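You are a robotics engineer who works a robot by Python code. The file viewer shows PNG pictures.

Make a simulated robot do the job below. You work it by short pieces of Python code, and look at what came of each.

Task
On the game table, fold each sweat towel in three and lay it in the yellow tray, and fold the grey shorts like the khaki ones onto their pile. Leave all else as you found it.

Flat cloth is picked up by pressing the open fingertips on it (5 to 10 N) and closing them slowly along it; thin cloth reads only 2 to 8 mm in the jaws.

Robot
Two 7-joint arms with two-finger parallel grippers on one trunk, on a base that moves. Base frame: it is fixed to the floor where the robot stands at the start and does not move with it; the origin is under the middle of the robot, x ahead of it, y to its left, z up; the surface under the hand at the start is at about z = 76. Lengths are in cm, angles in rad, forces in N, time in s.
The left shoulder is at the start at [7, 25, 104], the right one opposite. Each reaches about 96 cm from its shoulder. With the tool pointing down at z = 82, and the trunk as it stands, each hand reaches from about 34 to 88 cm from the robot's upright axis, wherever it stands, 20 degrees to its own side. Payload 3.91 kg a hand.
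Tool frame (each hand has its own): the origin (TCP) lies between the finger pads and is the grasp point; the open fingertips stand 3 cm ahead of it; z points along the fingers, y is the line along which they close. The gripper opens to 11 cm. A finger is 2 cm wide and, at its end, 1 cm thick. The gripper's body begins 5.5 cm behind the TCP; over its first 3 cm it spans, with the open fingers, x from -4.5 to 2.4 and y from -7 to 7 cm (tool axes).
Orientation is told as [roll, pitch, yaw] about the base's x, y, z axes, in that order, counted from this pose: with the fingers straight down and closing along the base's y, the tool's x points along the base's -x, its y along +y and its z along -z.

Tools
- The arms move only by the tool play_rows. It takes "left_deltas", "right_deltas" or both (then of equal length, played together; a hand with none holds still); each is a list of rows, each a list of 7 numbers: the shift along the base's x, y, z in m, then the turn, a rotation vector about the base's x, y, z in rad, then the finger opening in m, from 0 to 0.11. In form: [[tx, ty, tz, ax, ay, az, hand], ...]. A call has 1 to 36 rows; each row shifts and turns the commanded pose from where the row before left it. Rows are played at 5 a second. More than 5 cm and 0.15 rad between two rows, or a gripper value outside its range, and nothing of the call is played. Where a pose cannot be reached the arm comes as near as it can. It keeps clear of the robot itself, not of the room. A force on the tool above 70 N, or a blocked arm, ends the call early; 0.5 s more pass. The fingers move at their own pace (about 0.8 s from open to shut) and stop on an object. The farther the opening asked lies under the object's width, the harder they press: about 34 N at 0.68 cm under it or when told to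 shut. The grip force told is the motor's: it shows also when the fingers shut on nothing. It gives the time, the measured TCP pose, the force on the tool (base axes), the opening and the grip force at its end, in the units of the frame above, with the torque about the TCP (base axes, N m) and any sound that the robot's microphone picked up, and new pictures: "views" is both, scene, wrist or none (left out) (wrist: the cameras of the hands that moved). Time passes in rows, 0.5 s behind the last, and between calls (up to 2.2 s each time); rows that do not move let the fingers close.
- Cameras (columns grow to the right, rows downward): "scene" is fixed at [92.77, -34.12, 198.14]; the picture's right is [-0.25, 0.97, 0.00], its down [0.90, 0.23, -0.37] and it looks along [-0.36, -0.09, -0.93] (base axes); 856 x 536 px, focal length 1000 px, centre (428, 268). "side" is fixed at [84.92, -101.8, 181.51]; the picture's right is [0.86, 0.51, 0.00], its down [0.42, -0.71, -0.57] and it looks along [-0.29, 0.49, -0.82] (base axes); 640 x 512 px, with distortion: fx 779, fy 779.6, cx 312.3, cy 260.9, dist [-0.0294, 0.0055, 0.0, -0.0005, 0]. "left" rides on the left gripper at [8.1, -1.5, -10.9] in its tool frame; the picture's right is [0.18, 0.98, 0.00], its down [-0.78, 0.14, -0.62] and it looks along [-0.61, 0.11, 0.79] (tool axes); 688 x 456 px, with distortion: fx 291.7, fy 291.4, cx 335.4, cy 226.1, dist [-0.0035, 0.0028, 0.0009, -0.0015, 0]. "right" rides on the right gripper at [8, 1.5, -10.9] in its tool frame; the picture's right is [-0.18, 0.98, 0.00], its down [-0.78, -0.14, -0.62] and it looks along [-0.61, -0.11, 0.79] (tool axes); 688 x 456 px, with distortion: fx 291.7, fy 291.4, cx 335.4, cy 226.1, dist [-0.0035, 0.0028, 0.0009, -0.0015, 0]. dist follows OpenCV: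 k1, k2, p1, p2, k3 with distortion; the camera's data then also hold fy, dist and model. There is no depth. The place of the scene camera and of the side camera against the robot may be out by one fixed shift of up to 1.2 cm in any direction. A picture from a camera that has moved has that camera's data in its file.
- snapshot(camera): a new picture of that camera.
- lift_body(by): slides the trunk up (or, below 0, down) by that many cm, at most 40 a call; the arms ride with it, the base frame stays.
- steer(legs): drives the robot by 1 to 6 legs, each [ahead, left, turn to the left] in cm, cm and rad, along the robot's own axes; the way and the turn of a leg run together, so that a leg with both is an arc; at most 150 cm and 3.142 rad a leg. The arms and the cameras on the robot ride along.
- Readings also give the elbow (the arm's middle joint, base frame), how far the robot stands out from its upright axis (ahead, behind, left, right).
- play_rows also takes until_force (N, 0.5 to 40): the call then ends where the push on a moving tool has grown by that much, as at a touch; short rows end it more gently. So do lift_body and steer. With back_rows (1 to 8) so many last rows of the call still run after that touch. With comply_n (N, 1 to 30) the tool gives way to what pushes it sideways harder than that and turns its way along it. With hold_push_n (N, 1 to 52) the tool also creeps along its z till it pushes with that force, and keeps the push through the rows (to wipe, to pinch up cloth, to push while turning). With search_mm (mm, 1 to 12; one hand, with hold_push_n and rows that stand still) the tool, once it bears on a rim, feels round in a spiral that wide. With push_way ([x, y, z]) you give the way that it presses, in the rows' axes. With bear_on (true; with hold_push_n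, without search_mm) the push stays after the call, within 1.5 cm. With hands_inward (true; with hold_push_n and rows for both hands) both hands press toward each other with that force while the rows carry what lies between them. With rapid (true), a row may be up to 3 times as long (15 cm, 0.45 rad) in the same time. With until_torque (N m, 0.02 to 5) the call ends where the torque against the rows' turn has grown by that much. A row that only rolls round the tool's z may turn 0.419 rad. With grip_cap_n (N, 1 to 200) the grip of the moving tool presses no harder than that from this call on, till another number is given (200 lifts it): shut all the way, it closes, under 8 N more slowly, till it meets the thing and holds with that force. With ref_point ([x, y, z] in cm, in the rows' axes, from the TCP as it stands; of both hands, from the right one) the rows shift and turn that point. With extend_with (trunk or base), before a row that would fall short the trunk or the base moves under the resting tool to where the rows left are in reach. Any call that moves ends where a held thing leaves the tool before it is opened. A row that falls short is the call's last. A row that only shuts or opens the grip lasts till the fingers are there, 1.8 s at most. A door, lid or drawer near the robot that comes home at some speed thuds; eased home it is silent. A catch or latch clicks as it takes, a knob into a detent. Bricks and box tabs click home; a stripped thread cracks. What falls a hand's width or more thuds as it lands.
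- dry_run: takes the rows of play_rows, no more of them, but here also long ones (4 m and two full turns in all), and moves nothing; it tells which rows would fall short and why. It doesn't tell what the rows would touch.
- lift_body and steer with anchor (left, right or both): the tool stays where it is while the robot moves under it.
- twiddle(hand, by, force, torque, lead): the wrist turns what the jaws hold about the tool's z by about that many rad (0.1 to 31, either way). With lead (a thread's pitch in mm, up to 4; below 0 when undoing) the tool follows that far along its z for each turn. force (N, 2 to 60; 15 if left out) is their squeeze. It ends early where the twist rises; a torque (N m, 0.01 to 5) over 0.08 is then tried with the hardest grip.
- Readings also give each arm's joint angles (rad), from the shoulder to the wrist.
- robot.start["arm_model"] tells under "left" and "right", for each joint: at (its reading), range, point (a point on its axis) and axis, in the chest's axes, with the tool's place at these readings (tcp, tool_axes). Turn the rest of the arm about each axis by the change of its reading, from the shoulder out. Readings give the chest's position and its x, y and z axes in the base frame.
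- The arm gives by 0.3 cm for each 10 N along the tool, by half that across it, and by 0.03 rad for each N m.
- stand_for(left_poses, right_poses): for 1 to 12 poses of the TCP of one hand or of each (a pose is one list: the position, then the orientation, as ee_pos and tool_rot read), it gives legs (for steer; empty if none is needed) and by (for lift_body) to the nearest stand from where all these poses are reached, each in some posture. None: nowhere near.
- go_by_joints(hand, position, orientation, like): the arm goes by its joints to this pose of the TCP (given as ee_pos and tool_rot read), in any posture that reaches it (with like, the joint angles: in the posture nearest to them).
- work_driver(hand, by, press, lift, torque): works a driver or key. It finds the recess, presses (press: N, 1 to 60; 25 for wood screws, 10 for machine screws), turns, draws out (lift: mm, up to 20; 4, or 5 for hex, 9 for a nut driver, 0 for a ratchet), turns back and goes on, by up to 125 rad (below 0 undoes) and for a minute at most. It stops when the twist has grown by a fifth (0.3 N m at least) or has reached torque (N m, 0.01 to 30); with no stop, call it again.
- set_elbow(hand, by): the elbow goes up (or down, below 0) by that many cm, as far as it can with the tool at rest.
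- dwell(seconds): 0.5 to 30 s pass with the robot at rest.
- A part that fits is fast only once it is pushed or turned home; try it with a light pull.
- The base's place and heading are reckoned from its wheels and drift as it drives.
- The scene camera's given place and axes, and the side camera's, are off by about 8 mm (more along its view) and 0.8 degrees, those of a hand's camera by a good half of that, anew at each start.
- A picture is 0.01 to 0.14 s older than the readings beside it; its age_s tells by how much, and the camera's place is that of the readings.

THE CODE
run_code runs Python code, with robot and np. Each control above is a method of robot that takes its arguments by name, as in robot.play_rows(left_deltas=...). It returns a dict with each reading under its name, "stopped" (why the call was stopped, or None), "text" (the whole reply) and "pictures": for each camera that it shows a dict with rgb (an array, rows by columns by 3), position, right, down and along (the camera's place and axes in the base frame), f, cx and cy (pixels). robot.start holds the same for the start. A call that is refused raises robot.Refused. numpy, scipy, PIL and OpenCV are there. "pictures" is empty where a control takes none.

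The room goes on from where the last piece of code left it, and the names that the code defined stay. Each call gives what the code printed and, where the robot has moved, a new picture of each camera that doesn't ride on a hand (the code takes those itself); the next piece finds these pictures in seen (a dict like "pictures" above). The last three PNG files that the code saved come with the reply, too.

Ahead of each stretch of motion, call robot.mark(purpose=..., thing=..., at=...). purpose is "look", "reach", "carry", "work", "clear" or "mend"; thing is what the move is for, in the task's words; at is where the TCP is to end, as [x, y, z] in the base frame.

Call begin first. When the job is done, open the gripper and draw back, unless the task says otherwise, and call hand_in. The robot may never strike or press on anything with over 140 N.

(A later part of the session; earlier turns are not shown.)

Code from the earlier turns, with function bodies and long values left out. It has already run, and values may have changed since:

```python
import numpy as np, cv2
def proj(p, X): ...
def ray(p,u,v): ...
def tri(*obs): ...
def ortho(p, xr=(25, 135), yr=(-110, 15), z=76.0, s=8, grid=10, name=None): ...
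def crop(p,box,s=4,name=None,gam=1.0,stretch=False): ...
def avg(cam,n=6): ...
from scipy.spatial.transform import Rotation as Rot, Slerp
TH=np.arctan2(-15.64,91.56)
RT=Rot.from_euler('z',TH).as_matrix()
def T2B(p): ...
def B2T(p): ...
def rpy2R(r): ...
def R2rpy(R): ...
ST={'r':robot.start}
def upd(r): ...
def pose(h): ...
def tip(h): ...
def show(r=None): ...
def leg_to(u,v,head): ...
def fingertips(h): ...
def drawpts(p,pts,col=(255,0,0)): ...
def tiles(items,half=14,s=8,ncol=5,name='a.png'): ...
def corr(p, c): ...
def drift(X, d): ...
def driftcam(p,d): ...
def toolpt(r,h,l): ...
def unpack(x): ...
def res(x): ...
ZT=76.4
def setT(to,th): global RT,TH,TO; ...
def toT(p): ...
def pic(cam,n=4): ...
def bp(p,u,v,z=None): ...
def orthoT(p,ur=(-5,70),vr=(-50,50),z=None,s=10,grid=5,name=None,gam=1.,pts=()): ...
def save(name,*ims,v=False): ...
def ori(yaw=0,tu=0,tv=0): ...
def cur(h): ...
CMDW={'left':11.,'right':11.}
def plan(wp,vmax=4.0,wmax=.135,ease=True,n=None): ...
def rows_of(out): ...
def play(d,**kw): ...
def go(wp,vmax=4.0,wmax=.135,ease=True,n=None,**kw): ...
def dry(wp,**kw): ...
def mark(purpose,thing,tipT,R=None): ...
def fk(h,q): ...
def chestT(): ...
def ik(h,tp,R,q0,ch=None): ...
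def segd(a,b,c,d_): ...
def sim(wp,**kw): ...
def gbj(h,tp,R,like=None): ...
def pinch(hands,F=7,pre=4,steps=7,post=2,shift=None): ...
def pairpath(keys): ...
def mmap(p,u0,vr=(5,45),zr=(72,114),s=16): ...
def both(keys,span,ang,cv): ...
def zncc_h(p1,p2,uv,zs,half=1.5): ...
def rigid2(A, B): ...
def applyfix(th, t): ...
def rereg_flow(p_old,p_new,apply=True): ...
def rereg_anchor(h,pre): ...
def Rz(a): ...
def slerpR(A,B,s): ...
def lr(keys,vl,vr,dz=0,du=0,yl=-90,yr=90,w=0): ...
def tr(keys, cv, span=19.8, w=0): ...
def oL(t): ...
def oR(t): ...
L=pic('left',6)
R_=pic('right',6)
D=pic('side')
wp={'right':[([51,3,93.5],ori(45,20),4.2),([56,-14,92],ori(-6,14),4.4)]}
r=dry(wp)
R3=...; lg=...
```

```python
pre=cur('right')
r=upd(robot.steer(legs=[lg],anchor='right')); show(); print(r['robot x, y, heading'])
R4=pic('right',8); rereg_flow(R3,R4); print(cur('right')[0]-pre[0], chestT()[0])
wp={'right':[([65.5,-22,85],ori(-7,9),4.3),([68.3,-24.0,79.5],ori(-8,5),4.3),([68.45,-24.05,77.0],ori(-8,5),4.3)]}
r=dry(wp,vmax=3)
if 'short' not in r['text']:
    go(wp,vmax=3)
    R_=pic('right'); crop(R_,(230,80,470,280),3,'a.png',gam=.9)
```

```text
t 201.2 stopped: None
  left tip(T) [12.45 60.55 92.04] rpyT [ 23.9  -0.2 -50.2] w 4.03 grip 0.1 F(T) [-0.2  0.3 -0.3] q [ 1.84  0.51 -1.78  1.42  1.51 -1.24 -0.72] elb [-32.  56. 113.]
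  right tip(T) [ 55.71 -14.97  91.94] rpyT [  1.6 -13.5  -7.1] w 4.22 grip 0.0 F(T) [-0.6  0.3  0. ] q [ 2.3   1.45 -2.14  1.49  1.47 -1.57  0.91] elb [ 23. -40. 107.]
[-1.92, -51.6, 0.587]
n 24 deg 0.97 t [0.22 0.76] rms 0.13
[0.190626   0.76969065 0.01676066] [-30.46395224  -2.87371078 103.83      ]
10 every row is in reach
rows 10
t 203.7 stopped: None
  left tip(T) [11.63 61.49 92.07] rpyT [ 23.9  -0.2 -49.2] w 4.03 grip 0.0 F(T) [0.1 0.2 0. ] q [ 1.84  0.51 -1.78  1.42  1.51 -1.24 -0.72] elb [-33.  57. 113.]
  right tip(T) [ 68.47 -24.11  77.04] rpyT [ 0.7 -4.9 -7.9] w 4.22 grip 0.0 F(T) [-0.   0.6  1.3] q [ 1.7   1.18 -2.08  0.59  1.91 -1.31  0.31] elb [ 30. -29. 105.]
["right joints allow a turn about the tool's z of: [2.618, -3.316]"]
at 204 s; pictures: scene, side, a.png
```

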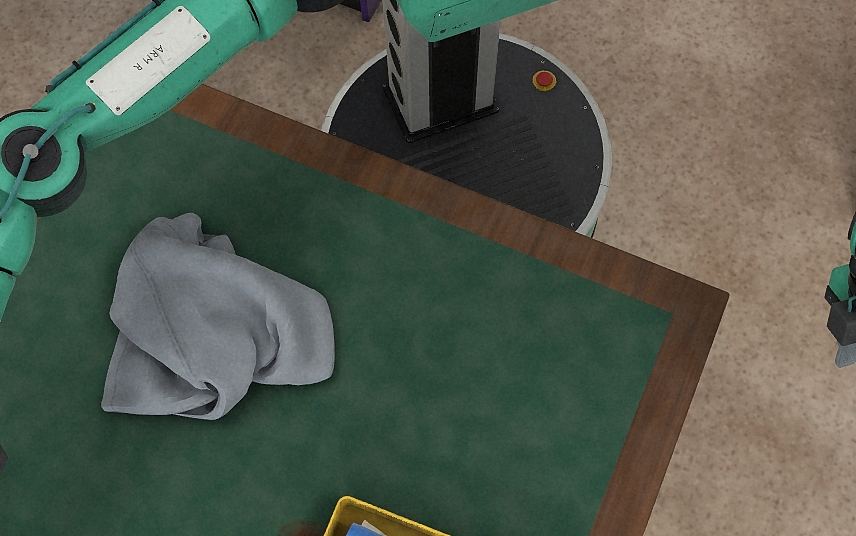

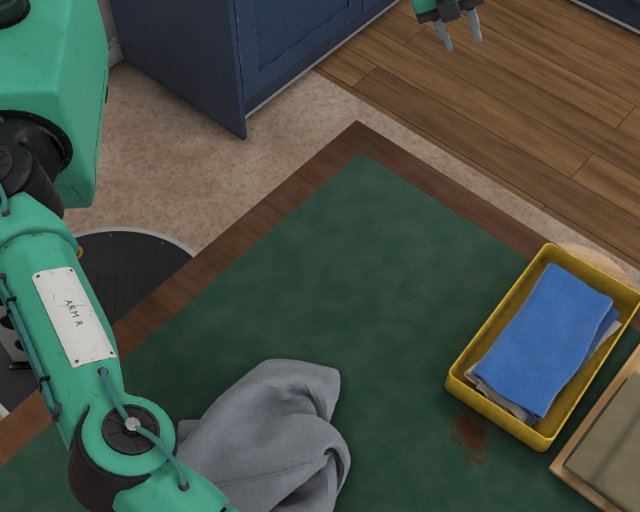

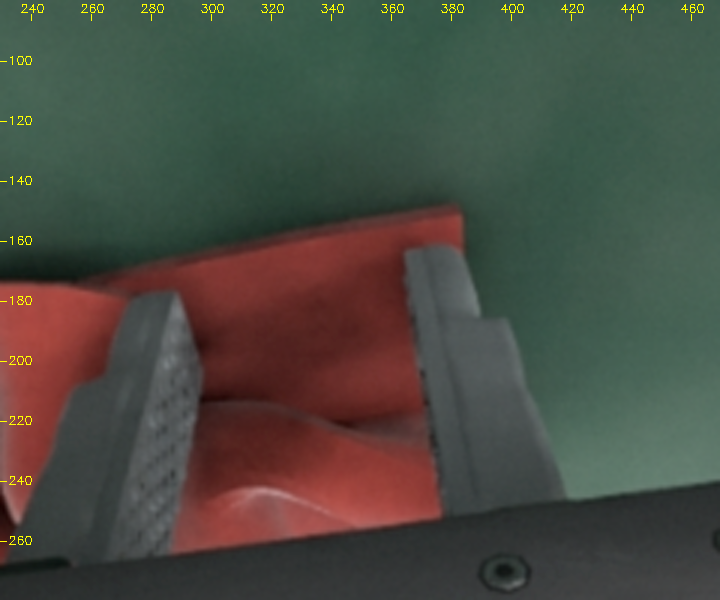

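```python
R_=pic('right',10); crop(R_,(170,130,330,270),7,'a.png',gam=.75)
```

```text
at 204 s; pictures: a.png
```

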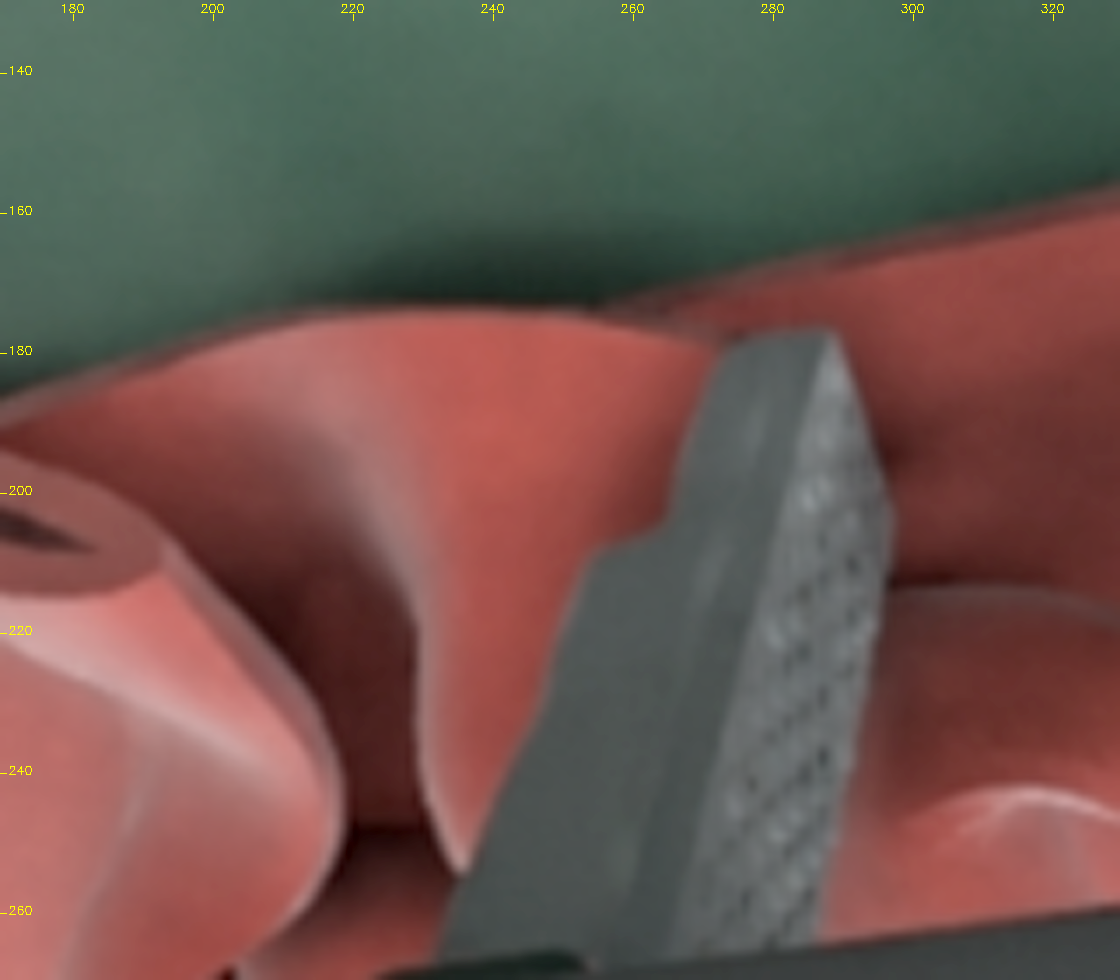

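```python
mark('mend','red sweat towel',[68.4,-24.1,ZT])
o=ori(-8,5)
play(rows_of(plan({'right':[([68.45,-24.05,78.5],o,4.3)]},n=2,ease=False)))
play(rows_of(plan({'right':[([68.5,-23.2,78.3],o,2.4),([68.5,-23.2,77.05],o,2.4)]},n=4,ease=False)))
go({'right':[([68.4,-24.15,76.95],o,4.3)]},n=4,ease=False)
R_=pic('right',6); crop(R_,(200,110,420,270),5,'a.png',gam=.75)
```

```text
rows 4
t 207.6 stopped: None
  left tip(T) [11.66 61.47 92.06] rpyT [ 23.9  -0.2 -49.2] w 4.03 grip 0.0 F(T) [ 0.1  0.2 -0.2] q [ 1.84  0.51 -1.78  1.42  1.51 -1.24 -0.72] elb [-33.  57. 113.]
  right tip(T) [ 68.44 -24.14  76.92] rpyT [ 0.6 -5.1 -7.9] w 4.32 grip 0.0 F(T) [-0.2  0.2  0.4] q [ 1.71  1.18 -2.11  0.6   1.93 -1.3   0.31] elb [ 30. -29. 105.]
["right joints allow a turn about the tool's z of: [2.618, -3.316]"]
at 208 s; pictures: scene, side, a.png
```

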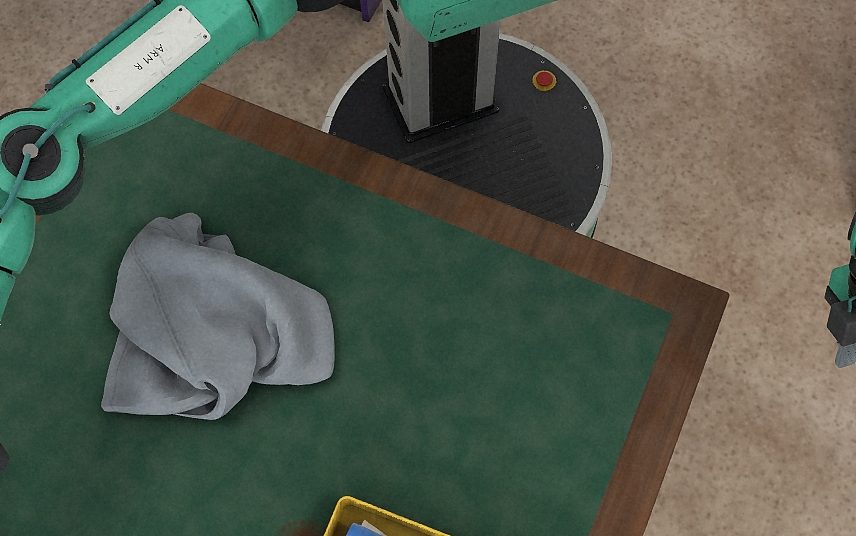

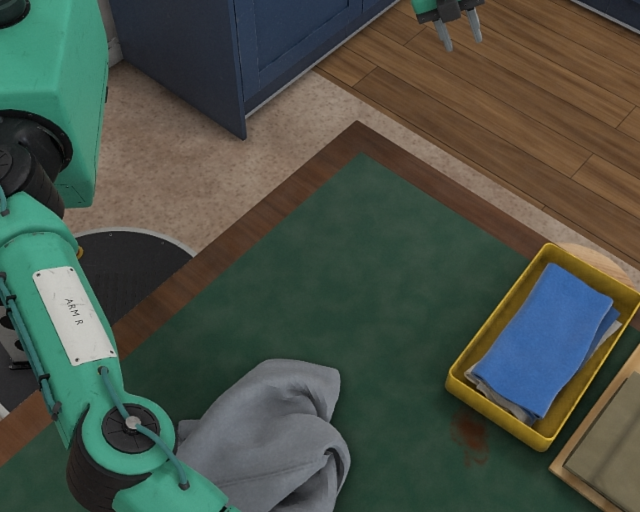

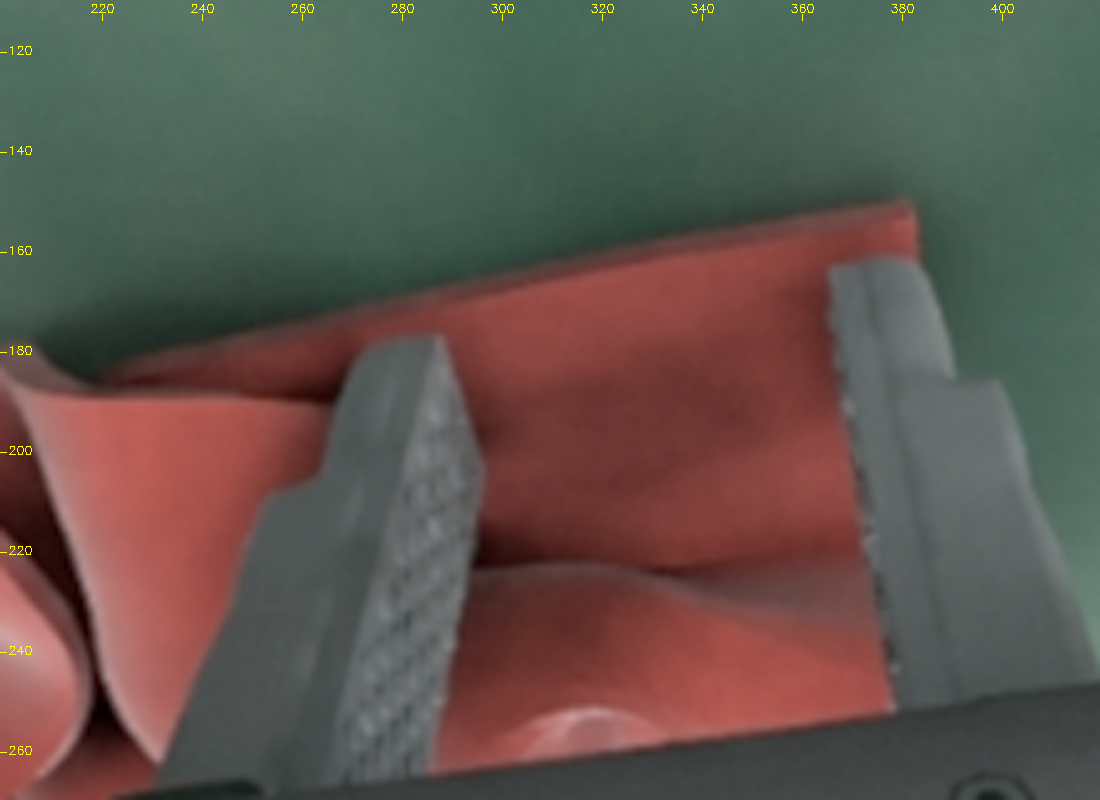

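```python
def pinch2(hands,F=7,pre=4,step=.32,shift=None,tail=1.2):
    d={}; n=max(int(np.ceil((max(CMDW[h] for h in hands)-tail)/step)),2)
    for h in hands:
        w=CMDW[h]; sh=np.zeros(3) if not shift or h not in shift else RT@np.array(shift[h],float)/100/(n+2)
        ws=list(np.linspace(w,tail,n+1)[1:])+[0,0]
        d[h+'_deltas']=[[0,0,0,0,0,0,w/100]]*pre+[[*map(float,sh),0,0,0,float(a/100)] for a in ws]+[[0,0,0,0,0,0,0.]]
    r=play(d,hold_push_n=F); show(); return r
mark('reach','red sweat towel',[68.4,-24.1,ZT])
pinch2(['right'],F=7,shift={'right':[0,.4,0]})
R_=pic('right'); crop(R_,(230,110,430,270),4,'a.png',gam=.8)
```

```text
t 218.0 stopped: None
  left tip(T) [11.63 61.47 92.08] rpyT [ 23.9  -0.2 -49.2] w 4.03 grip 0.0 F(T) [ 0.1  0.1 -0.2] q [ 1.84  0.51 -1.78  1.42  1.51 -1.24 -0.72] elb [-33.  57. 113.]
  right tip(T) [ 68.5  -23.91  76.47] rpyT [ 0.2 -5.  -8.3] w 0.63 grip 14.1 F(T) [ 0.1 -1.7  7.4] q [ 1.68  1.17 -2.1   0.58  1.93 -1.3   0.31] elb [ 30. -28. 105.]
at 218 s; pictures: scene, side, a.png
```

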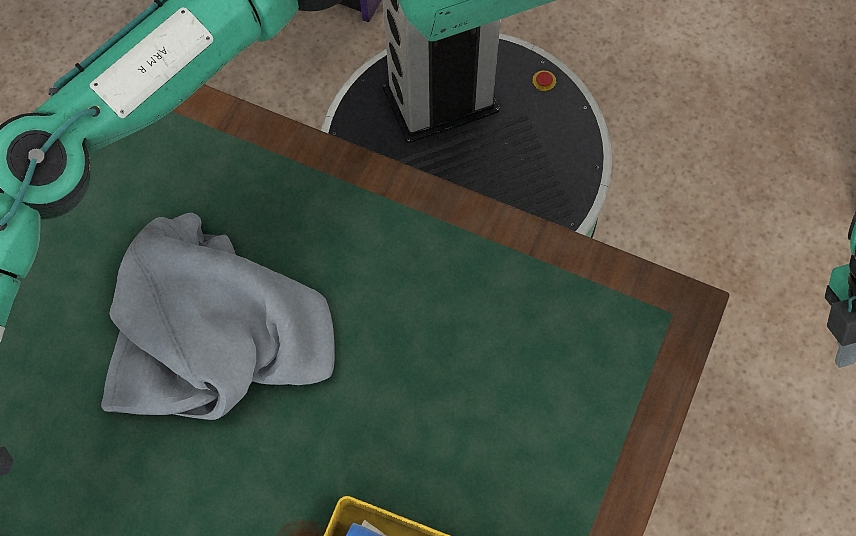

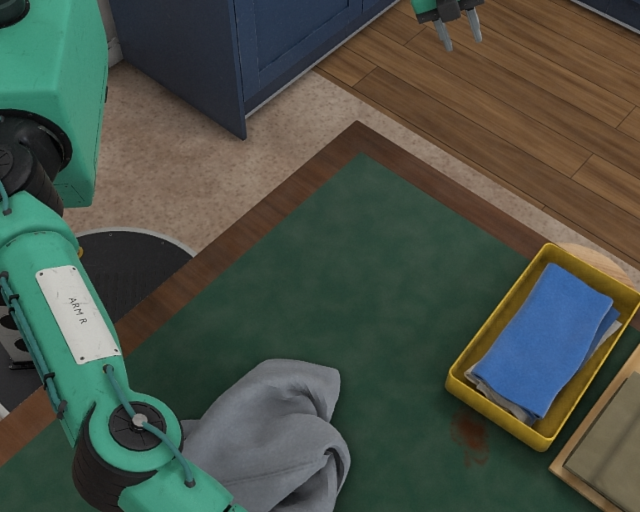

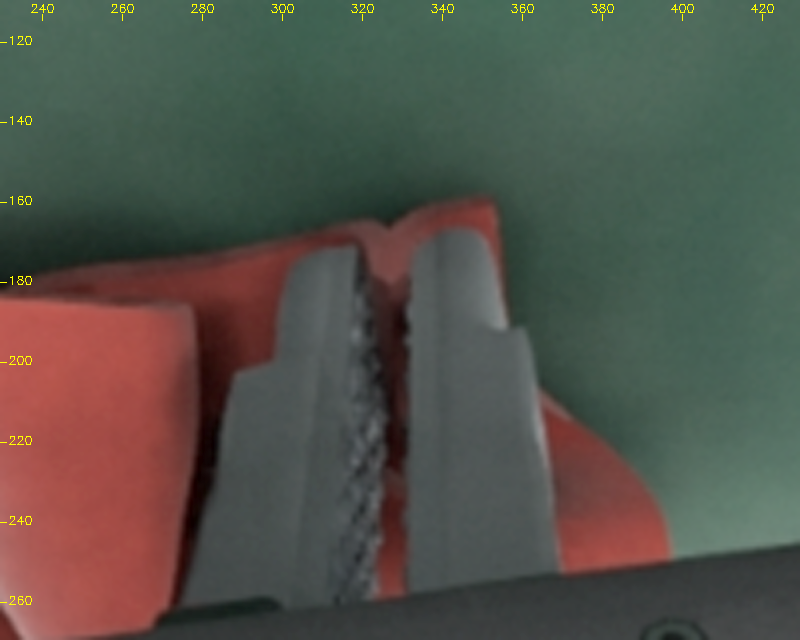

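```python
def stance():
    r=ST['r']; x,y,h=r['robot x, y, heading']; p=B2T([x,y,0]); return p[0],p[1],np.degrees(h-TH)
def from_stance(p,R,W):
    # pose that becomes (p,R) once the base has gone to stance W with this hand riding along
    s=stance(); Q=Rz(s[2]-W[2]); return Q@(np.array(p,float)-[W[0],W[1],0])+[s[0],s[1],0],Q@R
W=(-31.3,13,8)
pl,Rl=from_stance([26,38,111],ori(-90,0,-90),W); p0,R0_,_=cur('left')
wp={'right':[([67.8,-23.6,80],ori(-8,6),0),([62,-18,96],ori(-12,16,12),0),([52,-6,118],ori(-18,22,32),0),([39,8,126],ori(-24,14,52),0),([27,16,123],ori(-27,6,62),0)],
    'left':[(p0+(pl-p0)*s,slerpR(R0_,Rl,s),4-1.4*s) for s in(.05,.3,.6,.85,1)]}
r=dry(wp,vmax=3.6); sim(wp,vmax=3.6)
if 'short' not in r['text']:
    mark('carry','red sweat towel',[27,16,123]); go(wp,vmax=3.6)
```

```text
25 every row is in reach
2  l e0.0 q[ 1.8  0.6 -1.7  1.4  1.6 -1.2 -0.8] elb[-34.  57. 113.] r e0.0 q[ 1.8  1.2 -2.1  0.7  1.8 -1.3  0.4] elb[ 29. -31. 107.] gap 92.4
5  l e0.0 q[ 1.8  0.7 -1.6  1.5  1.8 -1.2 -0.9] elb[-38.  58. 111.] r e0.0 q[ 2.1  1.4 -2.   1.1  1.6 -1.4  0.6] elb[ 25. -37. 107.] gap 90.9
8  l e0.0 q[ 1.7  0.7 -1.5  1.5  2.  -1.2 -1. ] elb[-41.  59. 109.] r e0.0 q[ 2.2  1.5 -1.9  1.3  1.6 -1.5  0.8] elb[ 24. -39. 107.] gap 86.7
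11  l e0.0 q[ 1.7  0.8 -1.4  1.5  2.1 -1.2 -1. ] elb[-43.  59. 108.] r e0.0 q[ 2.3  1.4 -1.8  1.3  1.6 -1.6  1. ] elb[ 24. -39. 109.] gap 83.0
14  l e0.0 q[ 1.6  0.8 -1.3  1.5  2.3 -1.2 -1.1] elb[-44.  59. 106.] r e0.0 q[ 2.4  1.4 -1.7  1.4  1.7 -1.6  1.2] elb[ 24. -38. 111.] gap 78.3
17  l e0.0 q[ 1.5  0.9 -1.3  1.5  2.5 -1.2 -1.1] elb[-46.  59. 104.] r e0.0 q[ 2.4  1.3 -1.7  1.5  1.9 -1.5  1.4] elb[ 25. -36. 113.] gap 71.5
20  l e0.0 q[ 1.5  0.9 -1.2  1.5  2.6 -1.2 -1.2] elb[-47.  59. 102.] r e0.0 q[ 2.4  1.3 -1.6  1.6  1.9 -1.3  1.7] elb[ 25. -35. 114.] gap 61.7
23  l e0.0 q[ 1.4  0.9 -1.1  1.5  2.8 -1.2 -1.2] elb[-48.  59. 100.] r e0.0 q[ 2.4  1.3 -1.6  1.9  2.  -1.1  2. ] elb[ 25. -35. 114.] gap 51.2
25  l e0.0 q[ 1.4  0.9 -1.1  1.5  2.8 -1.2 -1.2] elb[-48.  59.  99.] r e0.0 q[ 2.4  1.3 -1.6  2.   1.9 -1.   2.1] elb[ 26. -35. 114.] gap 46.9
rows 25
t 224.0 stopped: None
  left tip(T) [ -0.78  52.1  110.94] rpyT [-80.6 -89.6  28.5] w 2.54 grip 0.1 F(T) [ 0.9  0.7 -1. ] q [ 1.23  0.85 -0.84  1.53  2.7  -1.22 -1.09] elb [-46.  58.  96.]
  right tip(T) [ 27.09  16.07 122.76] rpyT [ 60.7  18.6 -15.7] w 0.4 grip 34.0 F(T) [-0.2  2.3 -2.3] q [ 2.44  1.28 -1.71  1.99  1.95 -1.01  2.11] elb [ 25. -35. 114.]
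["left joints allow a turn about the tool's z of: [2.269, -4.189]", "right joints allow a turn about the tool's z of: [0.873, -5.061]"]
at 224 s; pictures: scene, side
```

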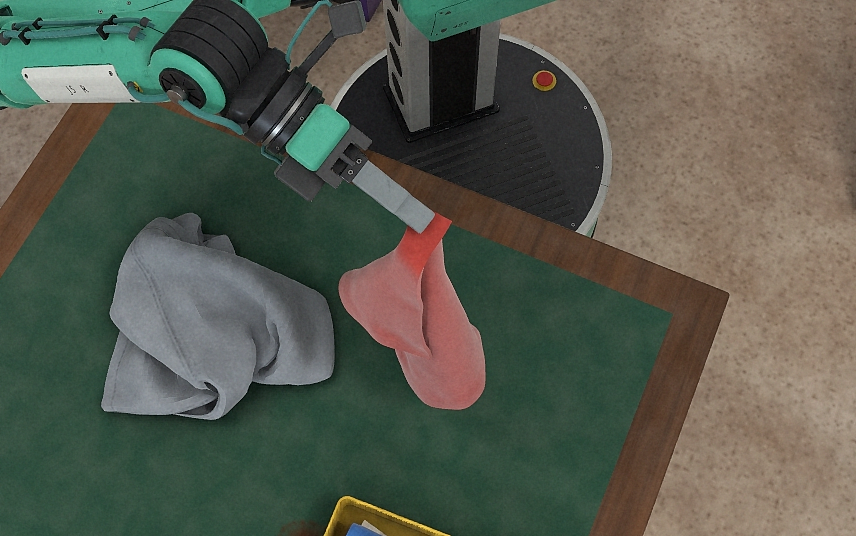

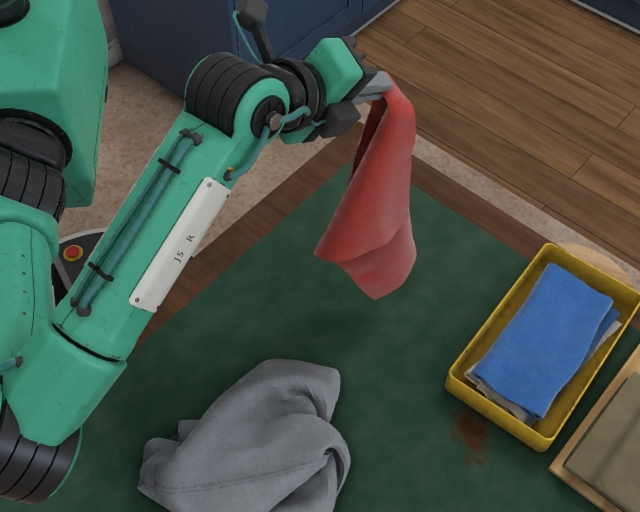

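```python
pre=cur('right'); lg=leg_to(W[0],W[1],np.radians(W[2])); print(lg)
x0_,y0_,h0_=ST['r']['robot x, y, heading']
for s in np.linspace(0,1,6)[1:]:
    th=lg[2]*s; M=np.array([[np.sin(th),-(1-np.cos(th))],[1-np.cos(th),np.sin(th)]])/th
    dd=Rot.from_euler('z',h0_).apply([*(M@(np.array(lg[:2])*s)),0]); print(B2T(np.array([x0_,y0_,0])+dd).round(1))
r=upd(robot.steer(legs=[lg],anchor='right')); rereg_anchor('right',pre); show(); print(stance())
L=pic('left',4); R_=pic('right',4); S=pic('scene'); D=pic('side')
save('a.png',L,R_,v=True); save('b.png',crop(S,(320,190,520,430),4,gam=.8),crop(D,(300,60,440,310),4,gam=.7))
```

```text
[6.729886823819434, 14.786394188836175, -0.6610303735013128]
[-31.6   0.2   0. ]
[-32.2   3.4   0. ]
[-32.3   6.6   0. ]
[-32.    9.8   0. ]
[-31.3  13.    0. ]
fix deg -0.84 at hand [ 0.05 -1.01 -0.06]
t 232.1 stopped: None
  left tip(T) [ 26.06  38.05 110.93] rpyT [-88.1 -89.6  -2.1] w 2.54 grip 0.1 F(T) [ 0.8 -0.1 -1.2] q [ 1.23  0.85 -0.84  1.53  2.7  -1.22 -1.09] elb [-6. 71. 96.]
  right tip(T) [ 27.09  16.07 122.82] rpyT [ 60.8  18.8 -15.7] w 0.4 grip 34.1 F(T) [ 1.7  1.2 -2.4] q [ 2.09  0.77 -1.5   1.66  2.39 -0.92  1.53] elb [  8. -33. 119.]
(np.float64(-31.987890589770164), np.float64(12.936041036548884), np.float64(8.077540798980907))
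at 233 s; pictures: scene, side, a.png, b.png
```

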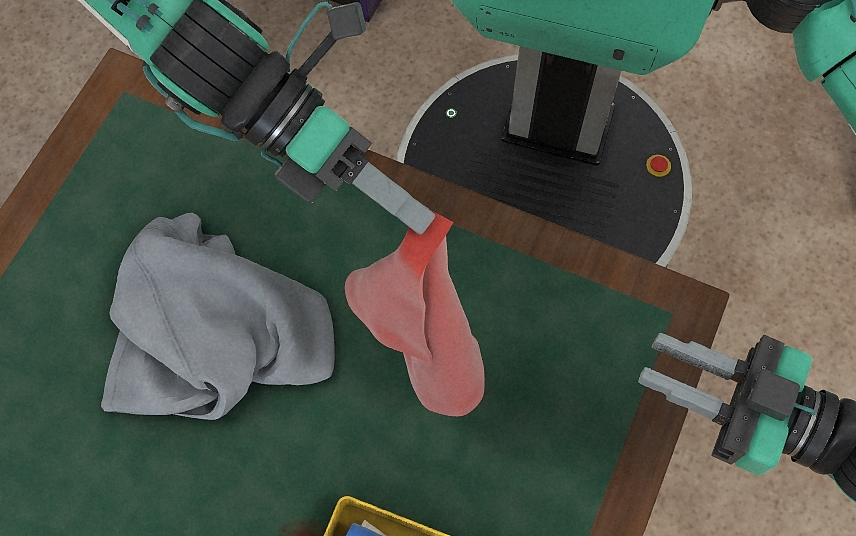

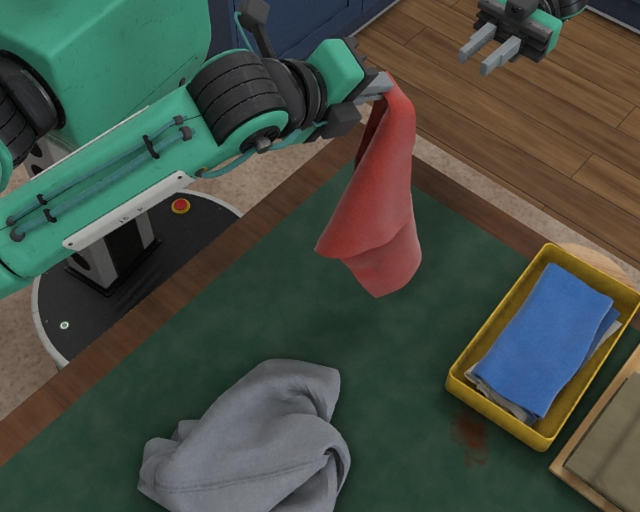

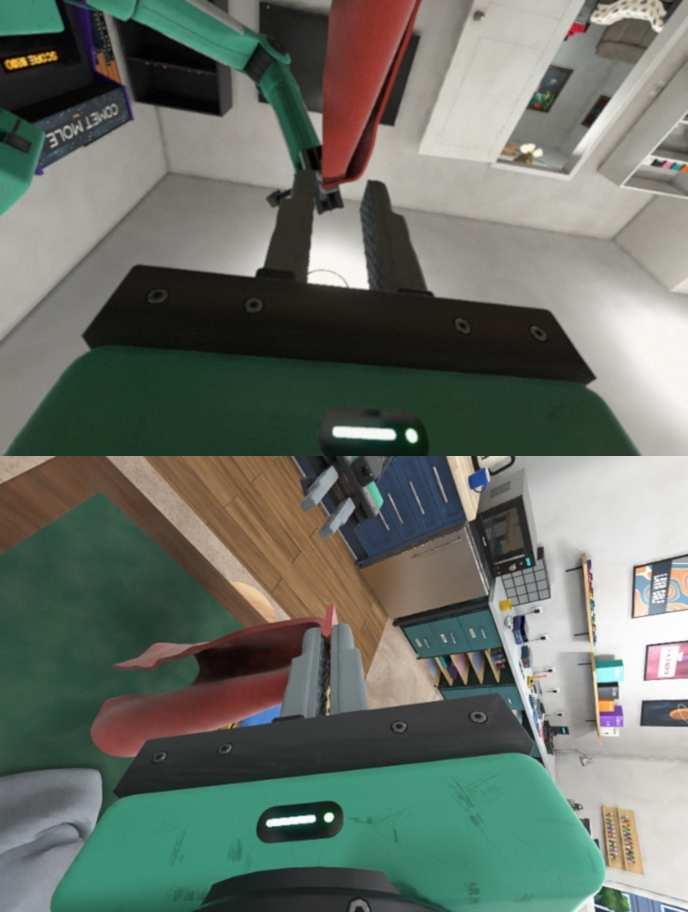

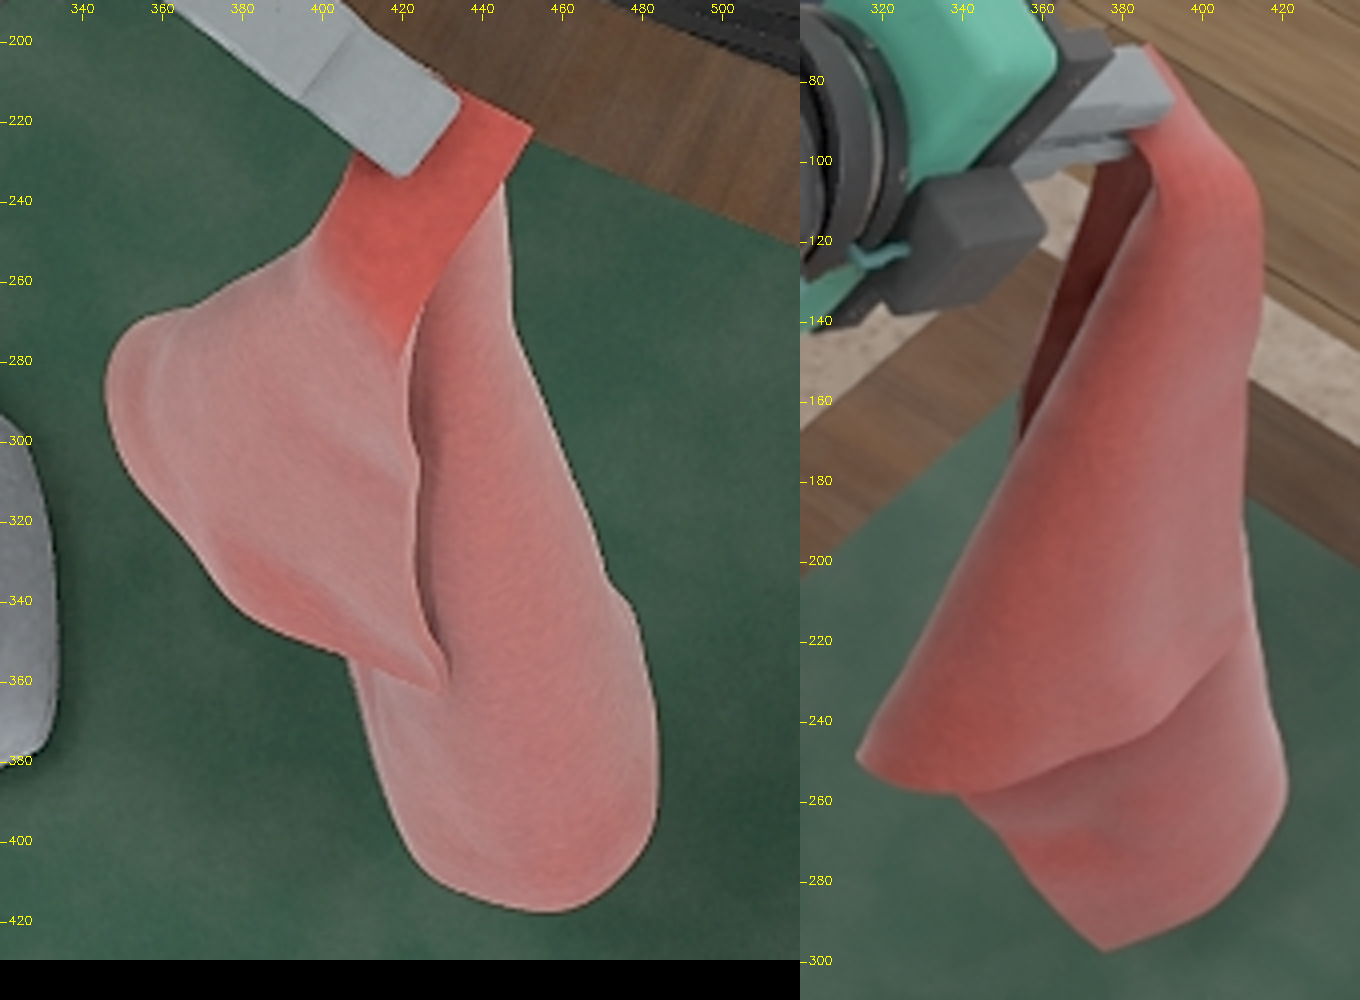

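```python
L=pic('left',8); S=pic('scene',4); D=pic('side',4)
crop(L,(300,0,440,200),5,'a.png',gam=.7)
print(L['position'])
for uv in [(425,268),(421,290),(423,308),(423,335),(429,352),(431,363)]:
    print(uv,[(z,bp(S,*uv,z)[:2].round(1).tolist(),proj(L,bp(S,*uv,z)).round().tolist(),proj(D,bp(S,*uv,z)).round().tolist()) for z in(118,114,110,106,102,99)])
save('b.png',crop(S,(390,250,480,400),6,gam=.9),crop(D,(370,150,440,260),8,gam=.8))
```

```text
[ 24.43546602  51.59979901 103.07773141]
(425, 268) [(118, [28.6, 16.9], [348.0, 157.0], [394.0, 119.0]), (114, [27.1, 16.2], [343.0, 122.0], [378.0, 140.0]), (110, [25.6, 15.5], [337.0, 82.0], [363.0, 160.0]), (106, [24.1, 14.8], [330.0, 38.0], [349.0, 179.0]), (102, [22.6, 14.0], [322.0, -13.0], [336.0, 196.0]), (99, [21.5, 13.5], [315.0, -56.0], [326.0, 208.0])]
(421, 290) [(118, [30.6, 17.5], [364.0, 162.0], [411.0, 125.0]), (114, [29.2, 16.8], [360.0, 127.0], [395.0, 146.0]), (110, [27.8, 16.1], [356.0, 87.0], [380.0, 167.0]), (106, [26.4, 15.4], [351.0, 43.0], [366.0, 185.0]), (102, [25.1, 14.7], [346.0, -7.0], [353.0, 203.0]), (99, [24.0, 14.1], [341.0, -50.0], [344.0, 215.0])]
(423, 308) [(118, [32.1, 18.3], [376.0, 167.0], [426.0, 127.0]), (114, [30.7, 17.7], [374.0, 131.0], [410.0, 148.0]), (110, [29.4, 17.0], [371.0, 92.0], [395.0, 169.0]), (106, [28.1, 16.3], [367.0, 47.0], [381.0, 187.0]), (102, [26.8, 15.7], [364.0, -4.0], [368.0, 205.0]), (99, [25.8, 15.2], [360.0, -47.0], [359.0, 217.0])]
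(423, 335) [(118, [34.3, 19.3], [395.0, 173.0], [447.0, 131.0]), (114, [33.1, 18.7], [394.0, 138.0], [431.0, 153.0]), (110, [31.9, 18.1], [394.0, 99.0], [416.0, 173.0]), (106, [30.7, 17.5], [393.0, 54.0], [403.0, 192.0]), (102, [29.5, 16.9], [392.0, 3.0], [390.0, 210.0]), (99, [28.6, 16.4], [391.0, -41.0], [381.0, 223.0])]
(429, 352) [(118, [35.5, 20.4], [405.0, 179.0], [461.0, 131.0]), (114, [34.3, 19.9], [406.0, 144.0], [446.0, 153.0]), (110, [33.2, 19.3], [407.0, 104.0], [431.0, 173.0]), (106, [32.0, 18.8], [408.0, 59.0], [417.0, 192.0]), (102, [30.9, 18.2], [409.0, 6.0], [404.0, 210.0]), (99, [30.0, 17.8], [410.0, -39.0], [395.0, 222.0])]
(431, 363) [(118, [36.3, 21.0], [413.0, 183.0], [470.0, 132.0]), (114, [35.2, 20.5], [415.0, 147.0], [454.0, 154.0]), (110, [34.1, 19.9], [416.0, 107.0], [440.0, 174.0]), (106, [32.9, 19.4], [418.0, 62.0], [426.0, 193.0]), (102, [31.8, 18.9], [421.0, 8.0], [414.0, 211.0]), (99, [31.0, 18.5], [423.0, -37.0], [405.0, 223.0])]
at 233 s; pictures: a.png, b.png
```

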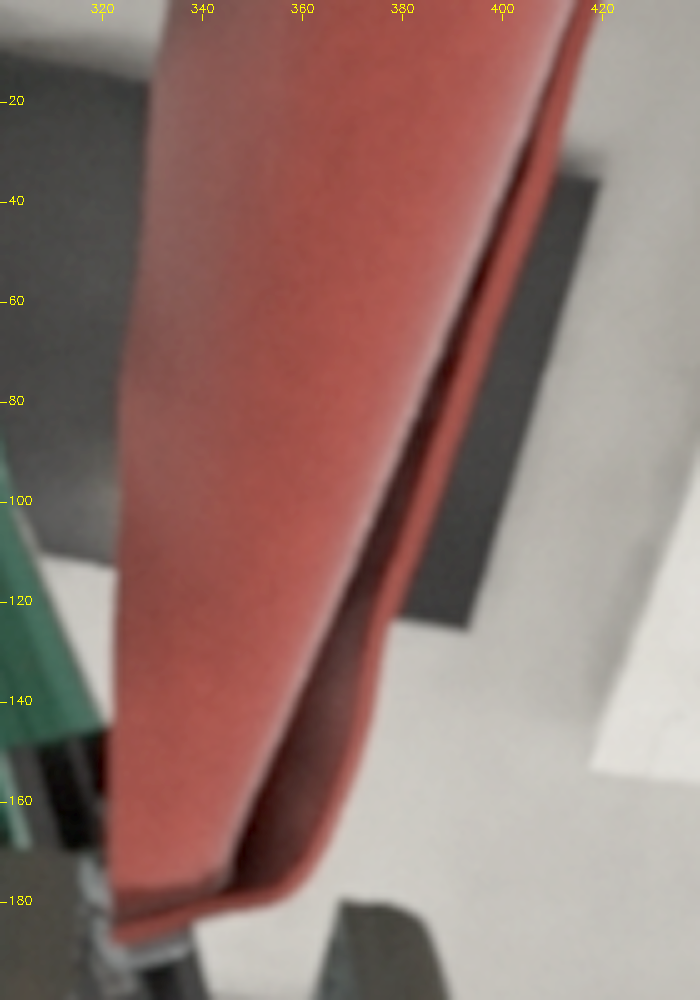

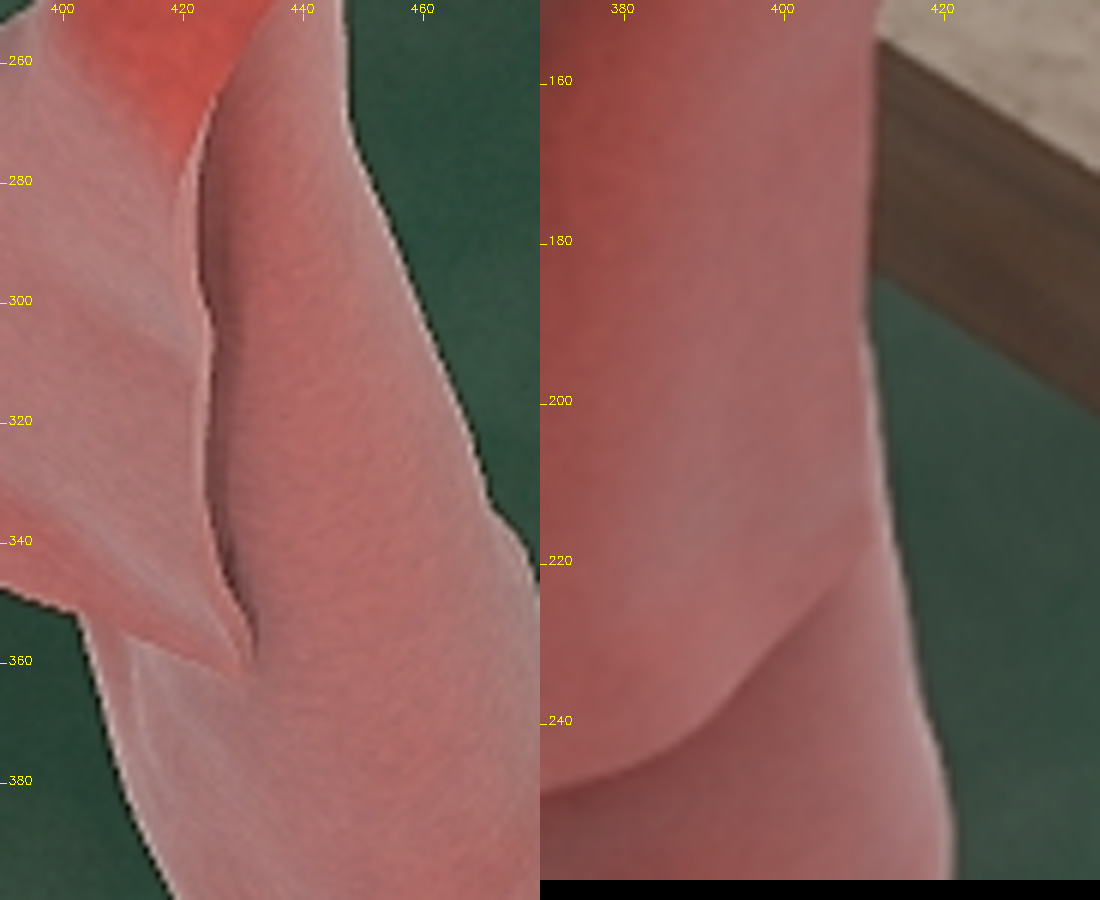

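```python
RL2=Rz(-14)@ori(-90,0,-90)
wp={'left':[([32.2,26,115],RL2,2.2),([31.5,19.2,115.6],RL2,2.2)]}
r=dry(wp,vmax=3)
if 'short' not in r['text']:
    mark('reach','red sweat towel',[31,16.5,103],RL2); go(wp,vmax=3)
    S=pic('scene',3); L=pic('left',3); save('a.png',crop(L,(220,20,440,260),4,gam=.8),crop(S,(380,220,540,400),4,gam=.8))
```

```text
9 every row is in reach
rows 9
t 234.8 stopped: None
  left tip(T) [ 31.48  18.99 115.58] rpyT [  25.4  -89.8 -129.5] w 2.24 grip 0.0 F(T) [ 0.7 -0.2 -0.9] q [ 1.35  0.3  -0.76  1.21  2.45 -1.34 -0.98] elb [ 8. 54. 97.]
  right tip(T) [ 27.12  15.94 122.85] rpyT [ 60.9  18.9 -15.7] w 0.4 grip 34.5 F(T) [ 1.5  1.1 -2.8] q [ 2.09  0.77 -1.5   1.66  2.4  -0.92  1.53] elb [  8. -33. 119.]
["left joints allow a turn about the tool's z of: [2.094, -4.189]"]
at 235 s; pictures: scene, side, a.png
```

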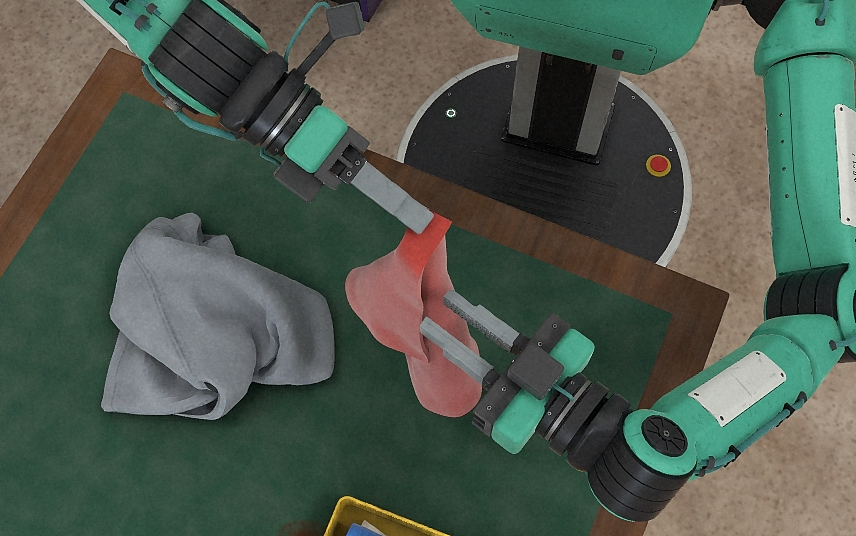

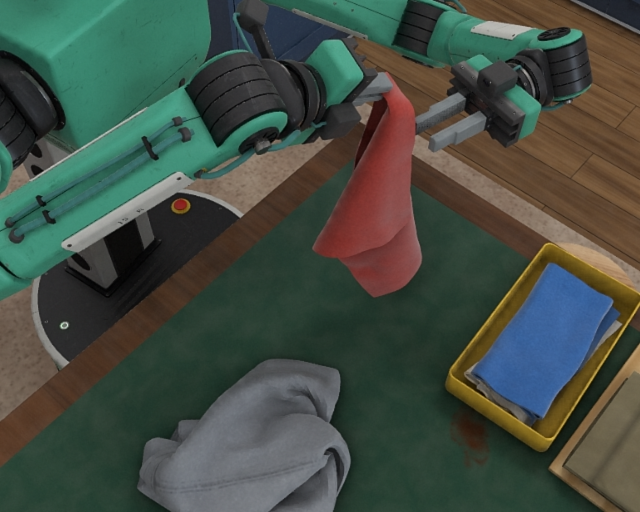

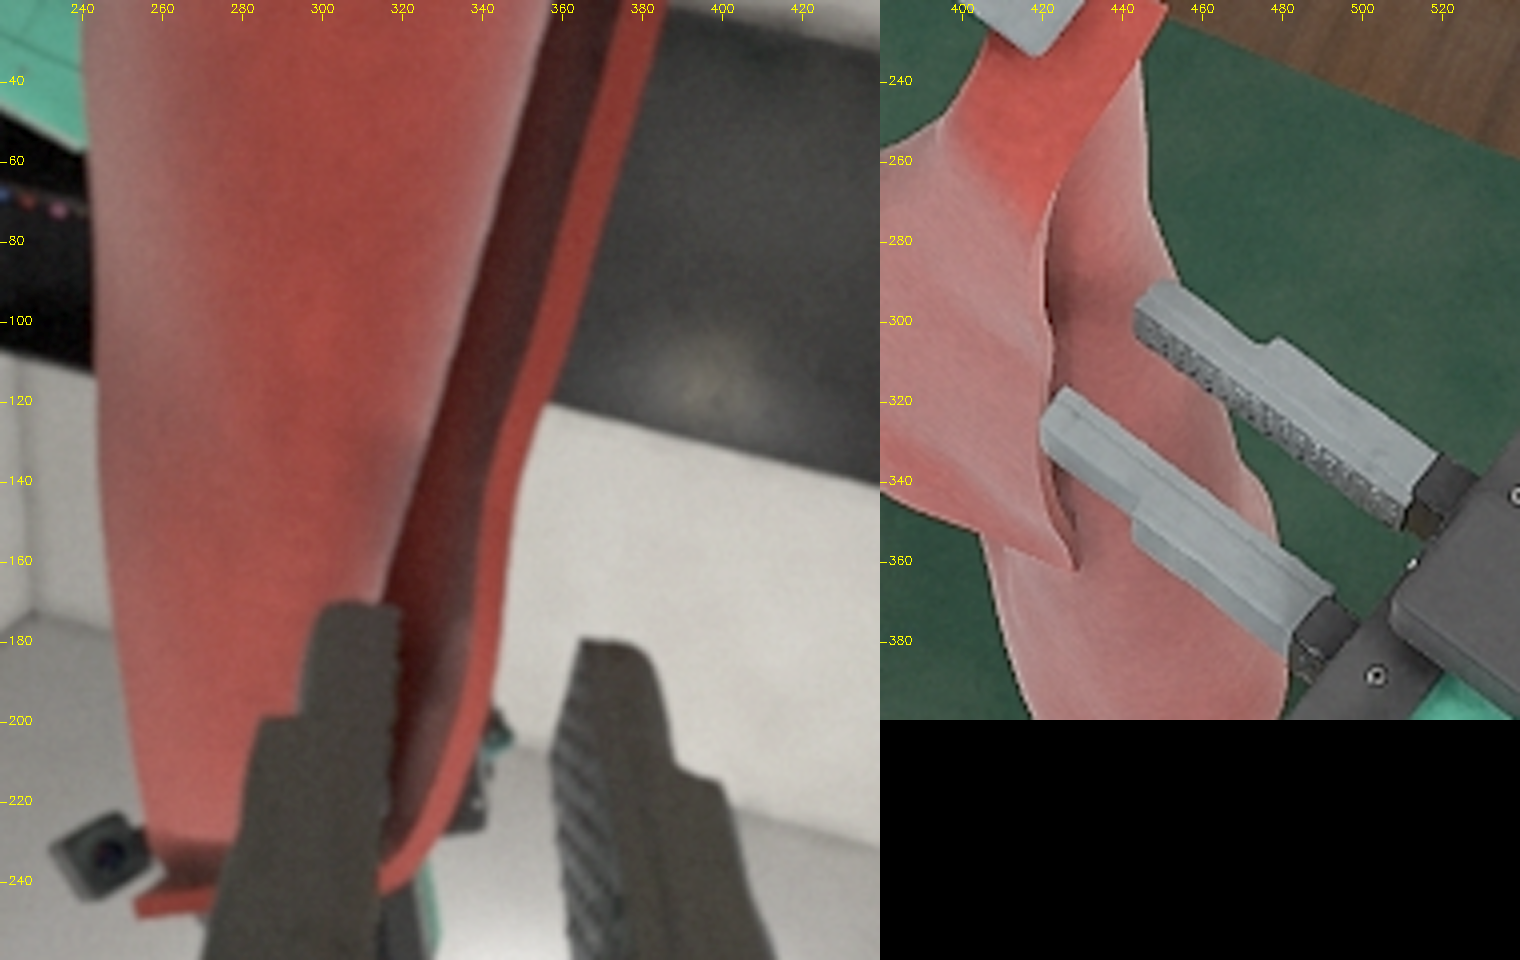

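```python
wp={'left':[([32.0,18.0,115.6],RL2,2.2),([31.3,15.4,115.4],RL2,2.0),([31.4,14.9,113],RL2,1.1),([31.7,15.0,107],RL2,1.1)]}
go(wp,vmax=1.3)
S=pic('scene',3); L=pic('left',3); save('a.png',crop(L,(220,0,440,260),4,gam=.8),crop(S,(380,220,540,400),4,gam=.8))
```

```text
rows 11
t 237.5 stopped: None
  left tip(T) [ 31.73  15.02 106.97] rpyT [151.7 -89.7 104.3] w 1.12 grip 0.0 F(T) [ 0.9 -0.2 -0.8] q [ 1.22  0.26 -0.8   1.25  2.4  -1.29 -1.09] elb [ 7. 53. 91.]
  right tip(T) [ 27.11  15.93 122.86] rpyT [ 60.9  18.9 -15.7] w 0.4 grip 34.3 F(T) [ 1.9  1.1 -2.8] q [ 2.09  0.77 -1.5   1.66  2.4  -0.92  1.53] elb [  8. -33. 119.]
["left joints allow a turn about the tool's z of: [2.094, -4.363]"]
at 238 s; pictures: scene, side, a.png
```

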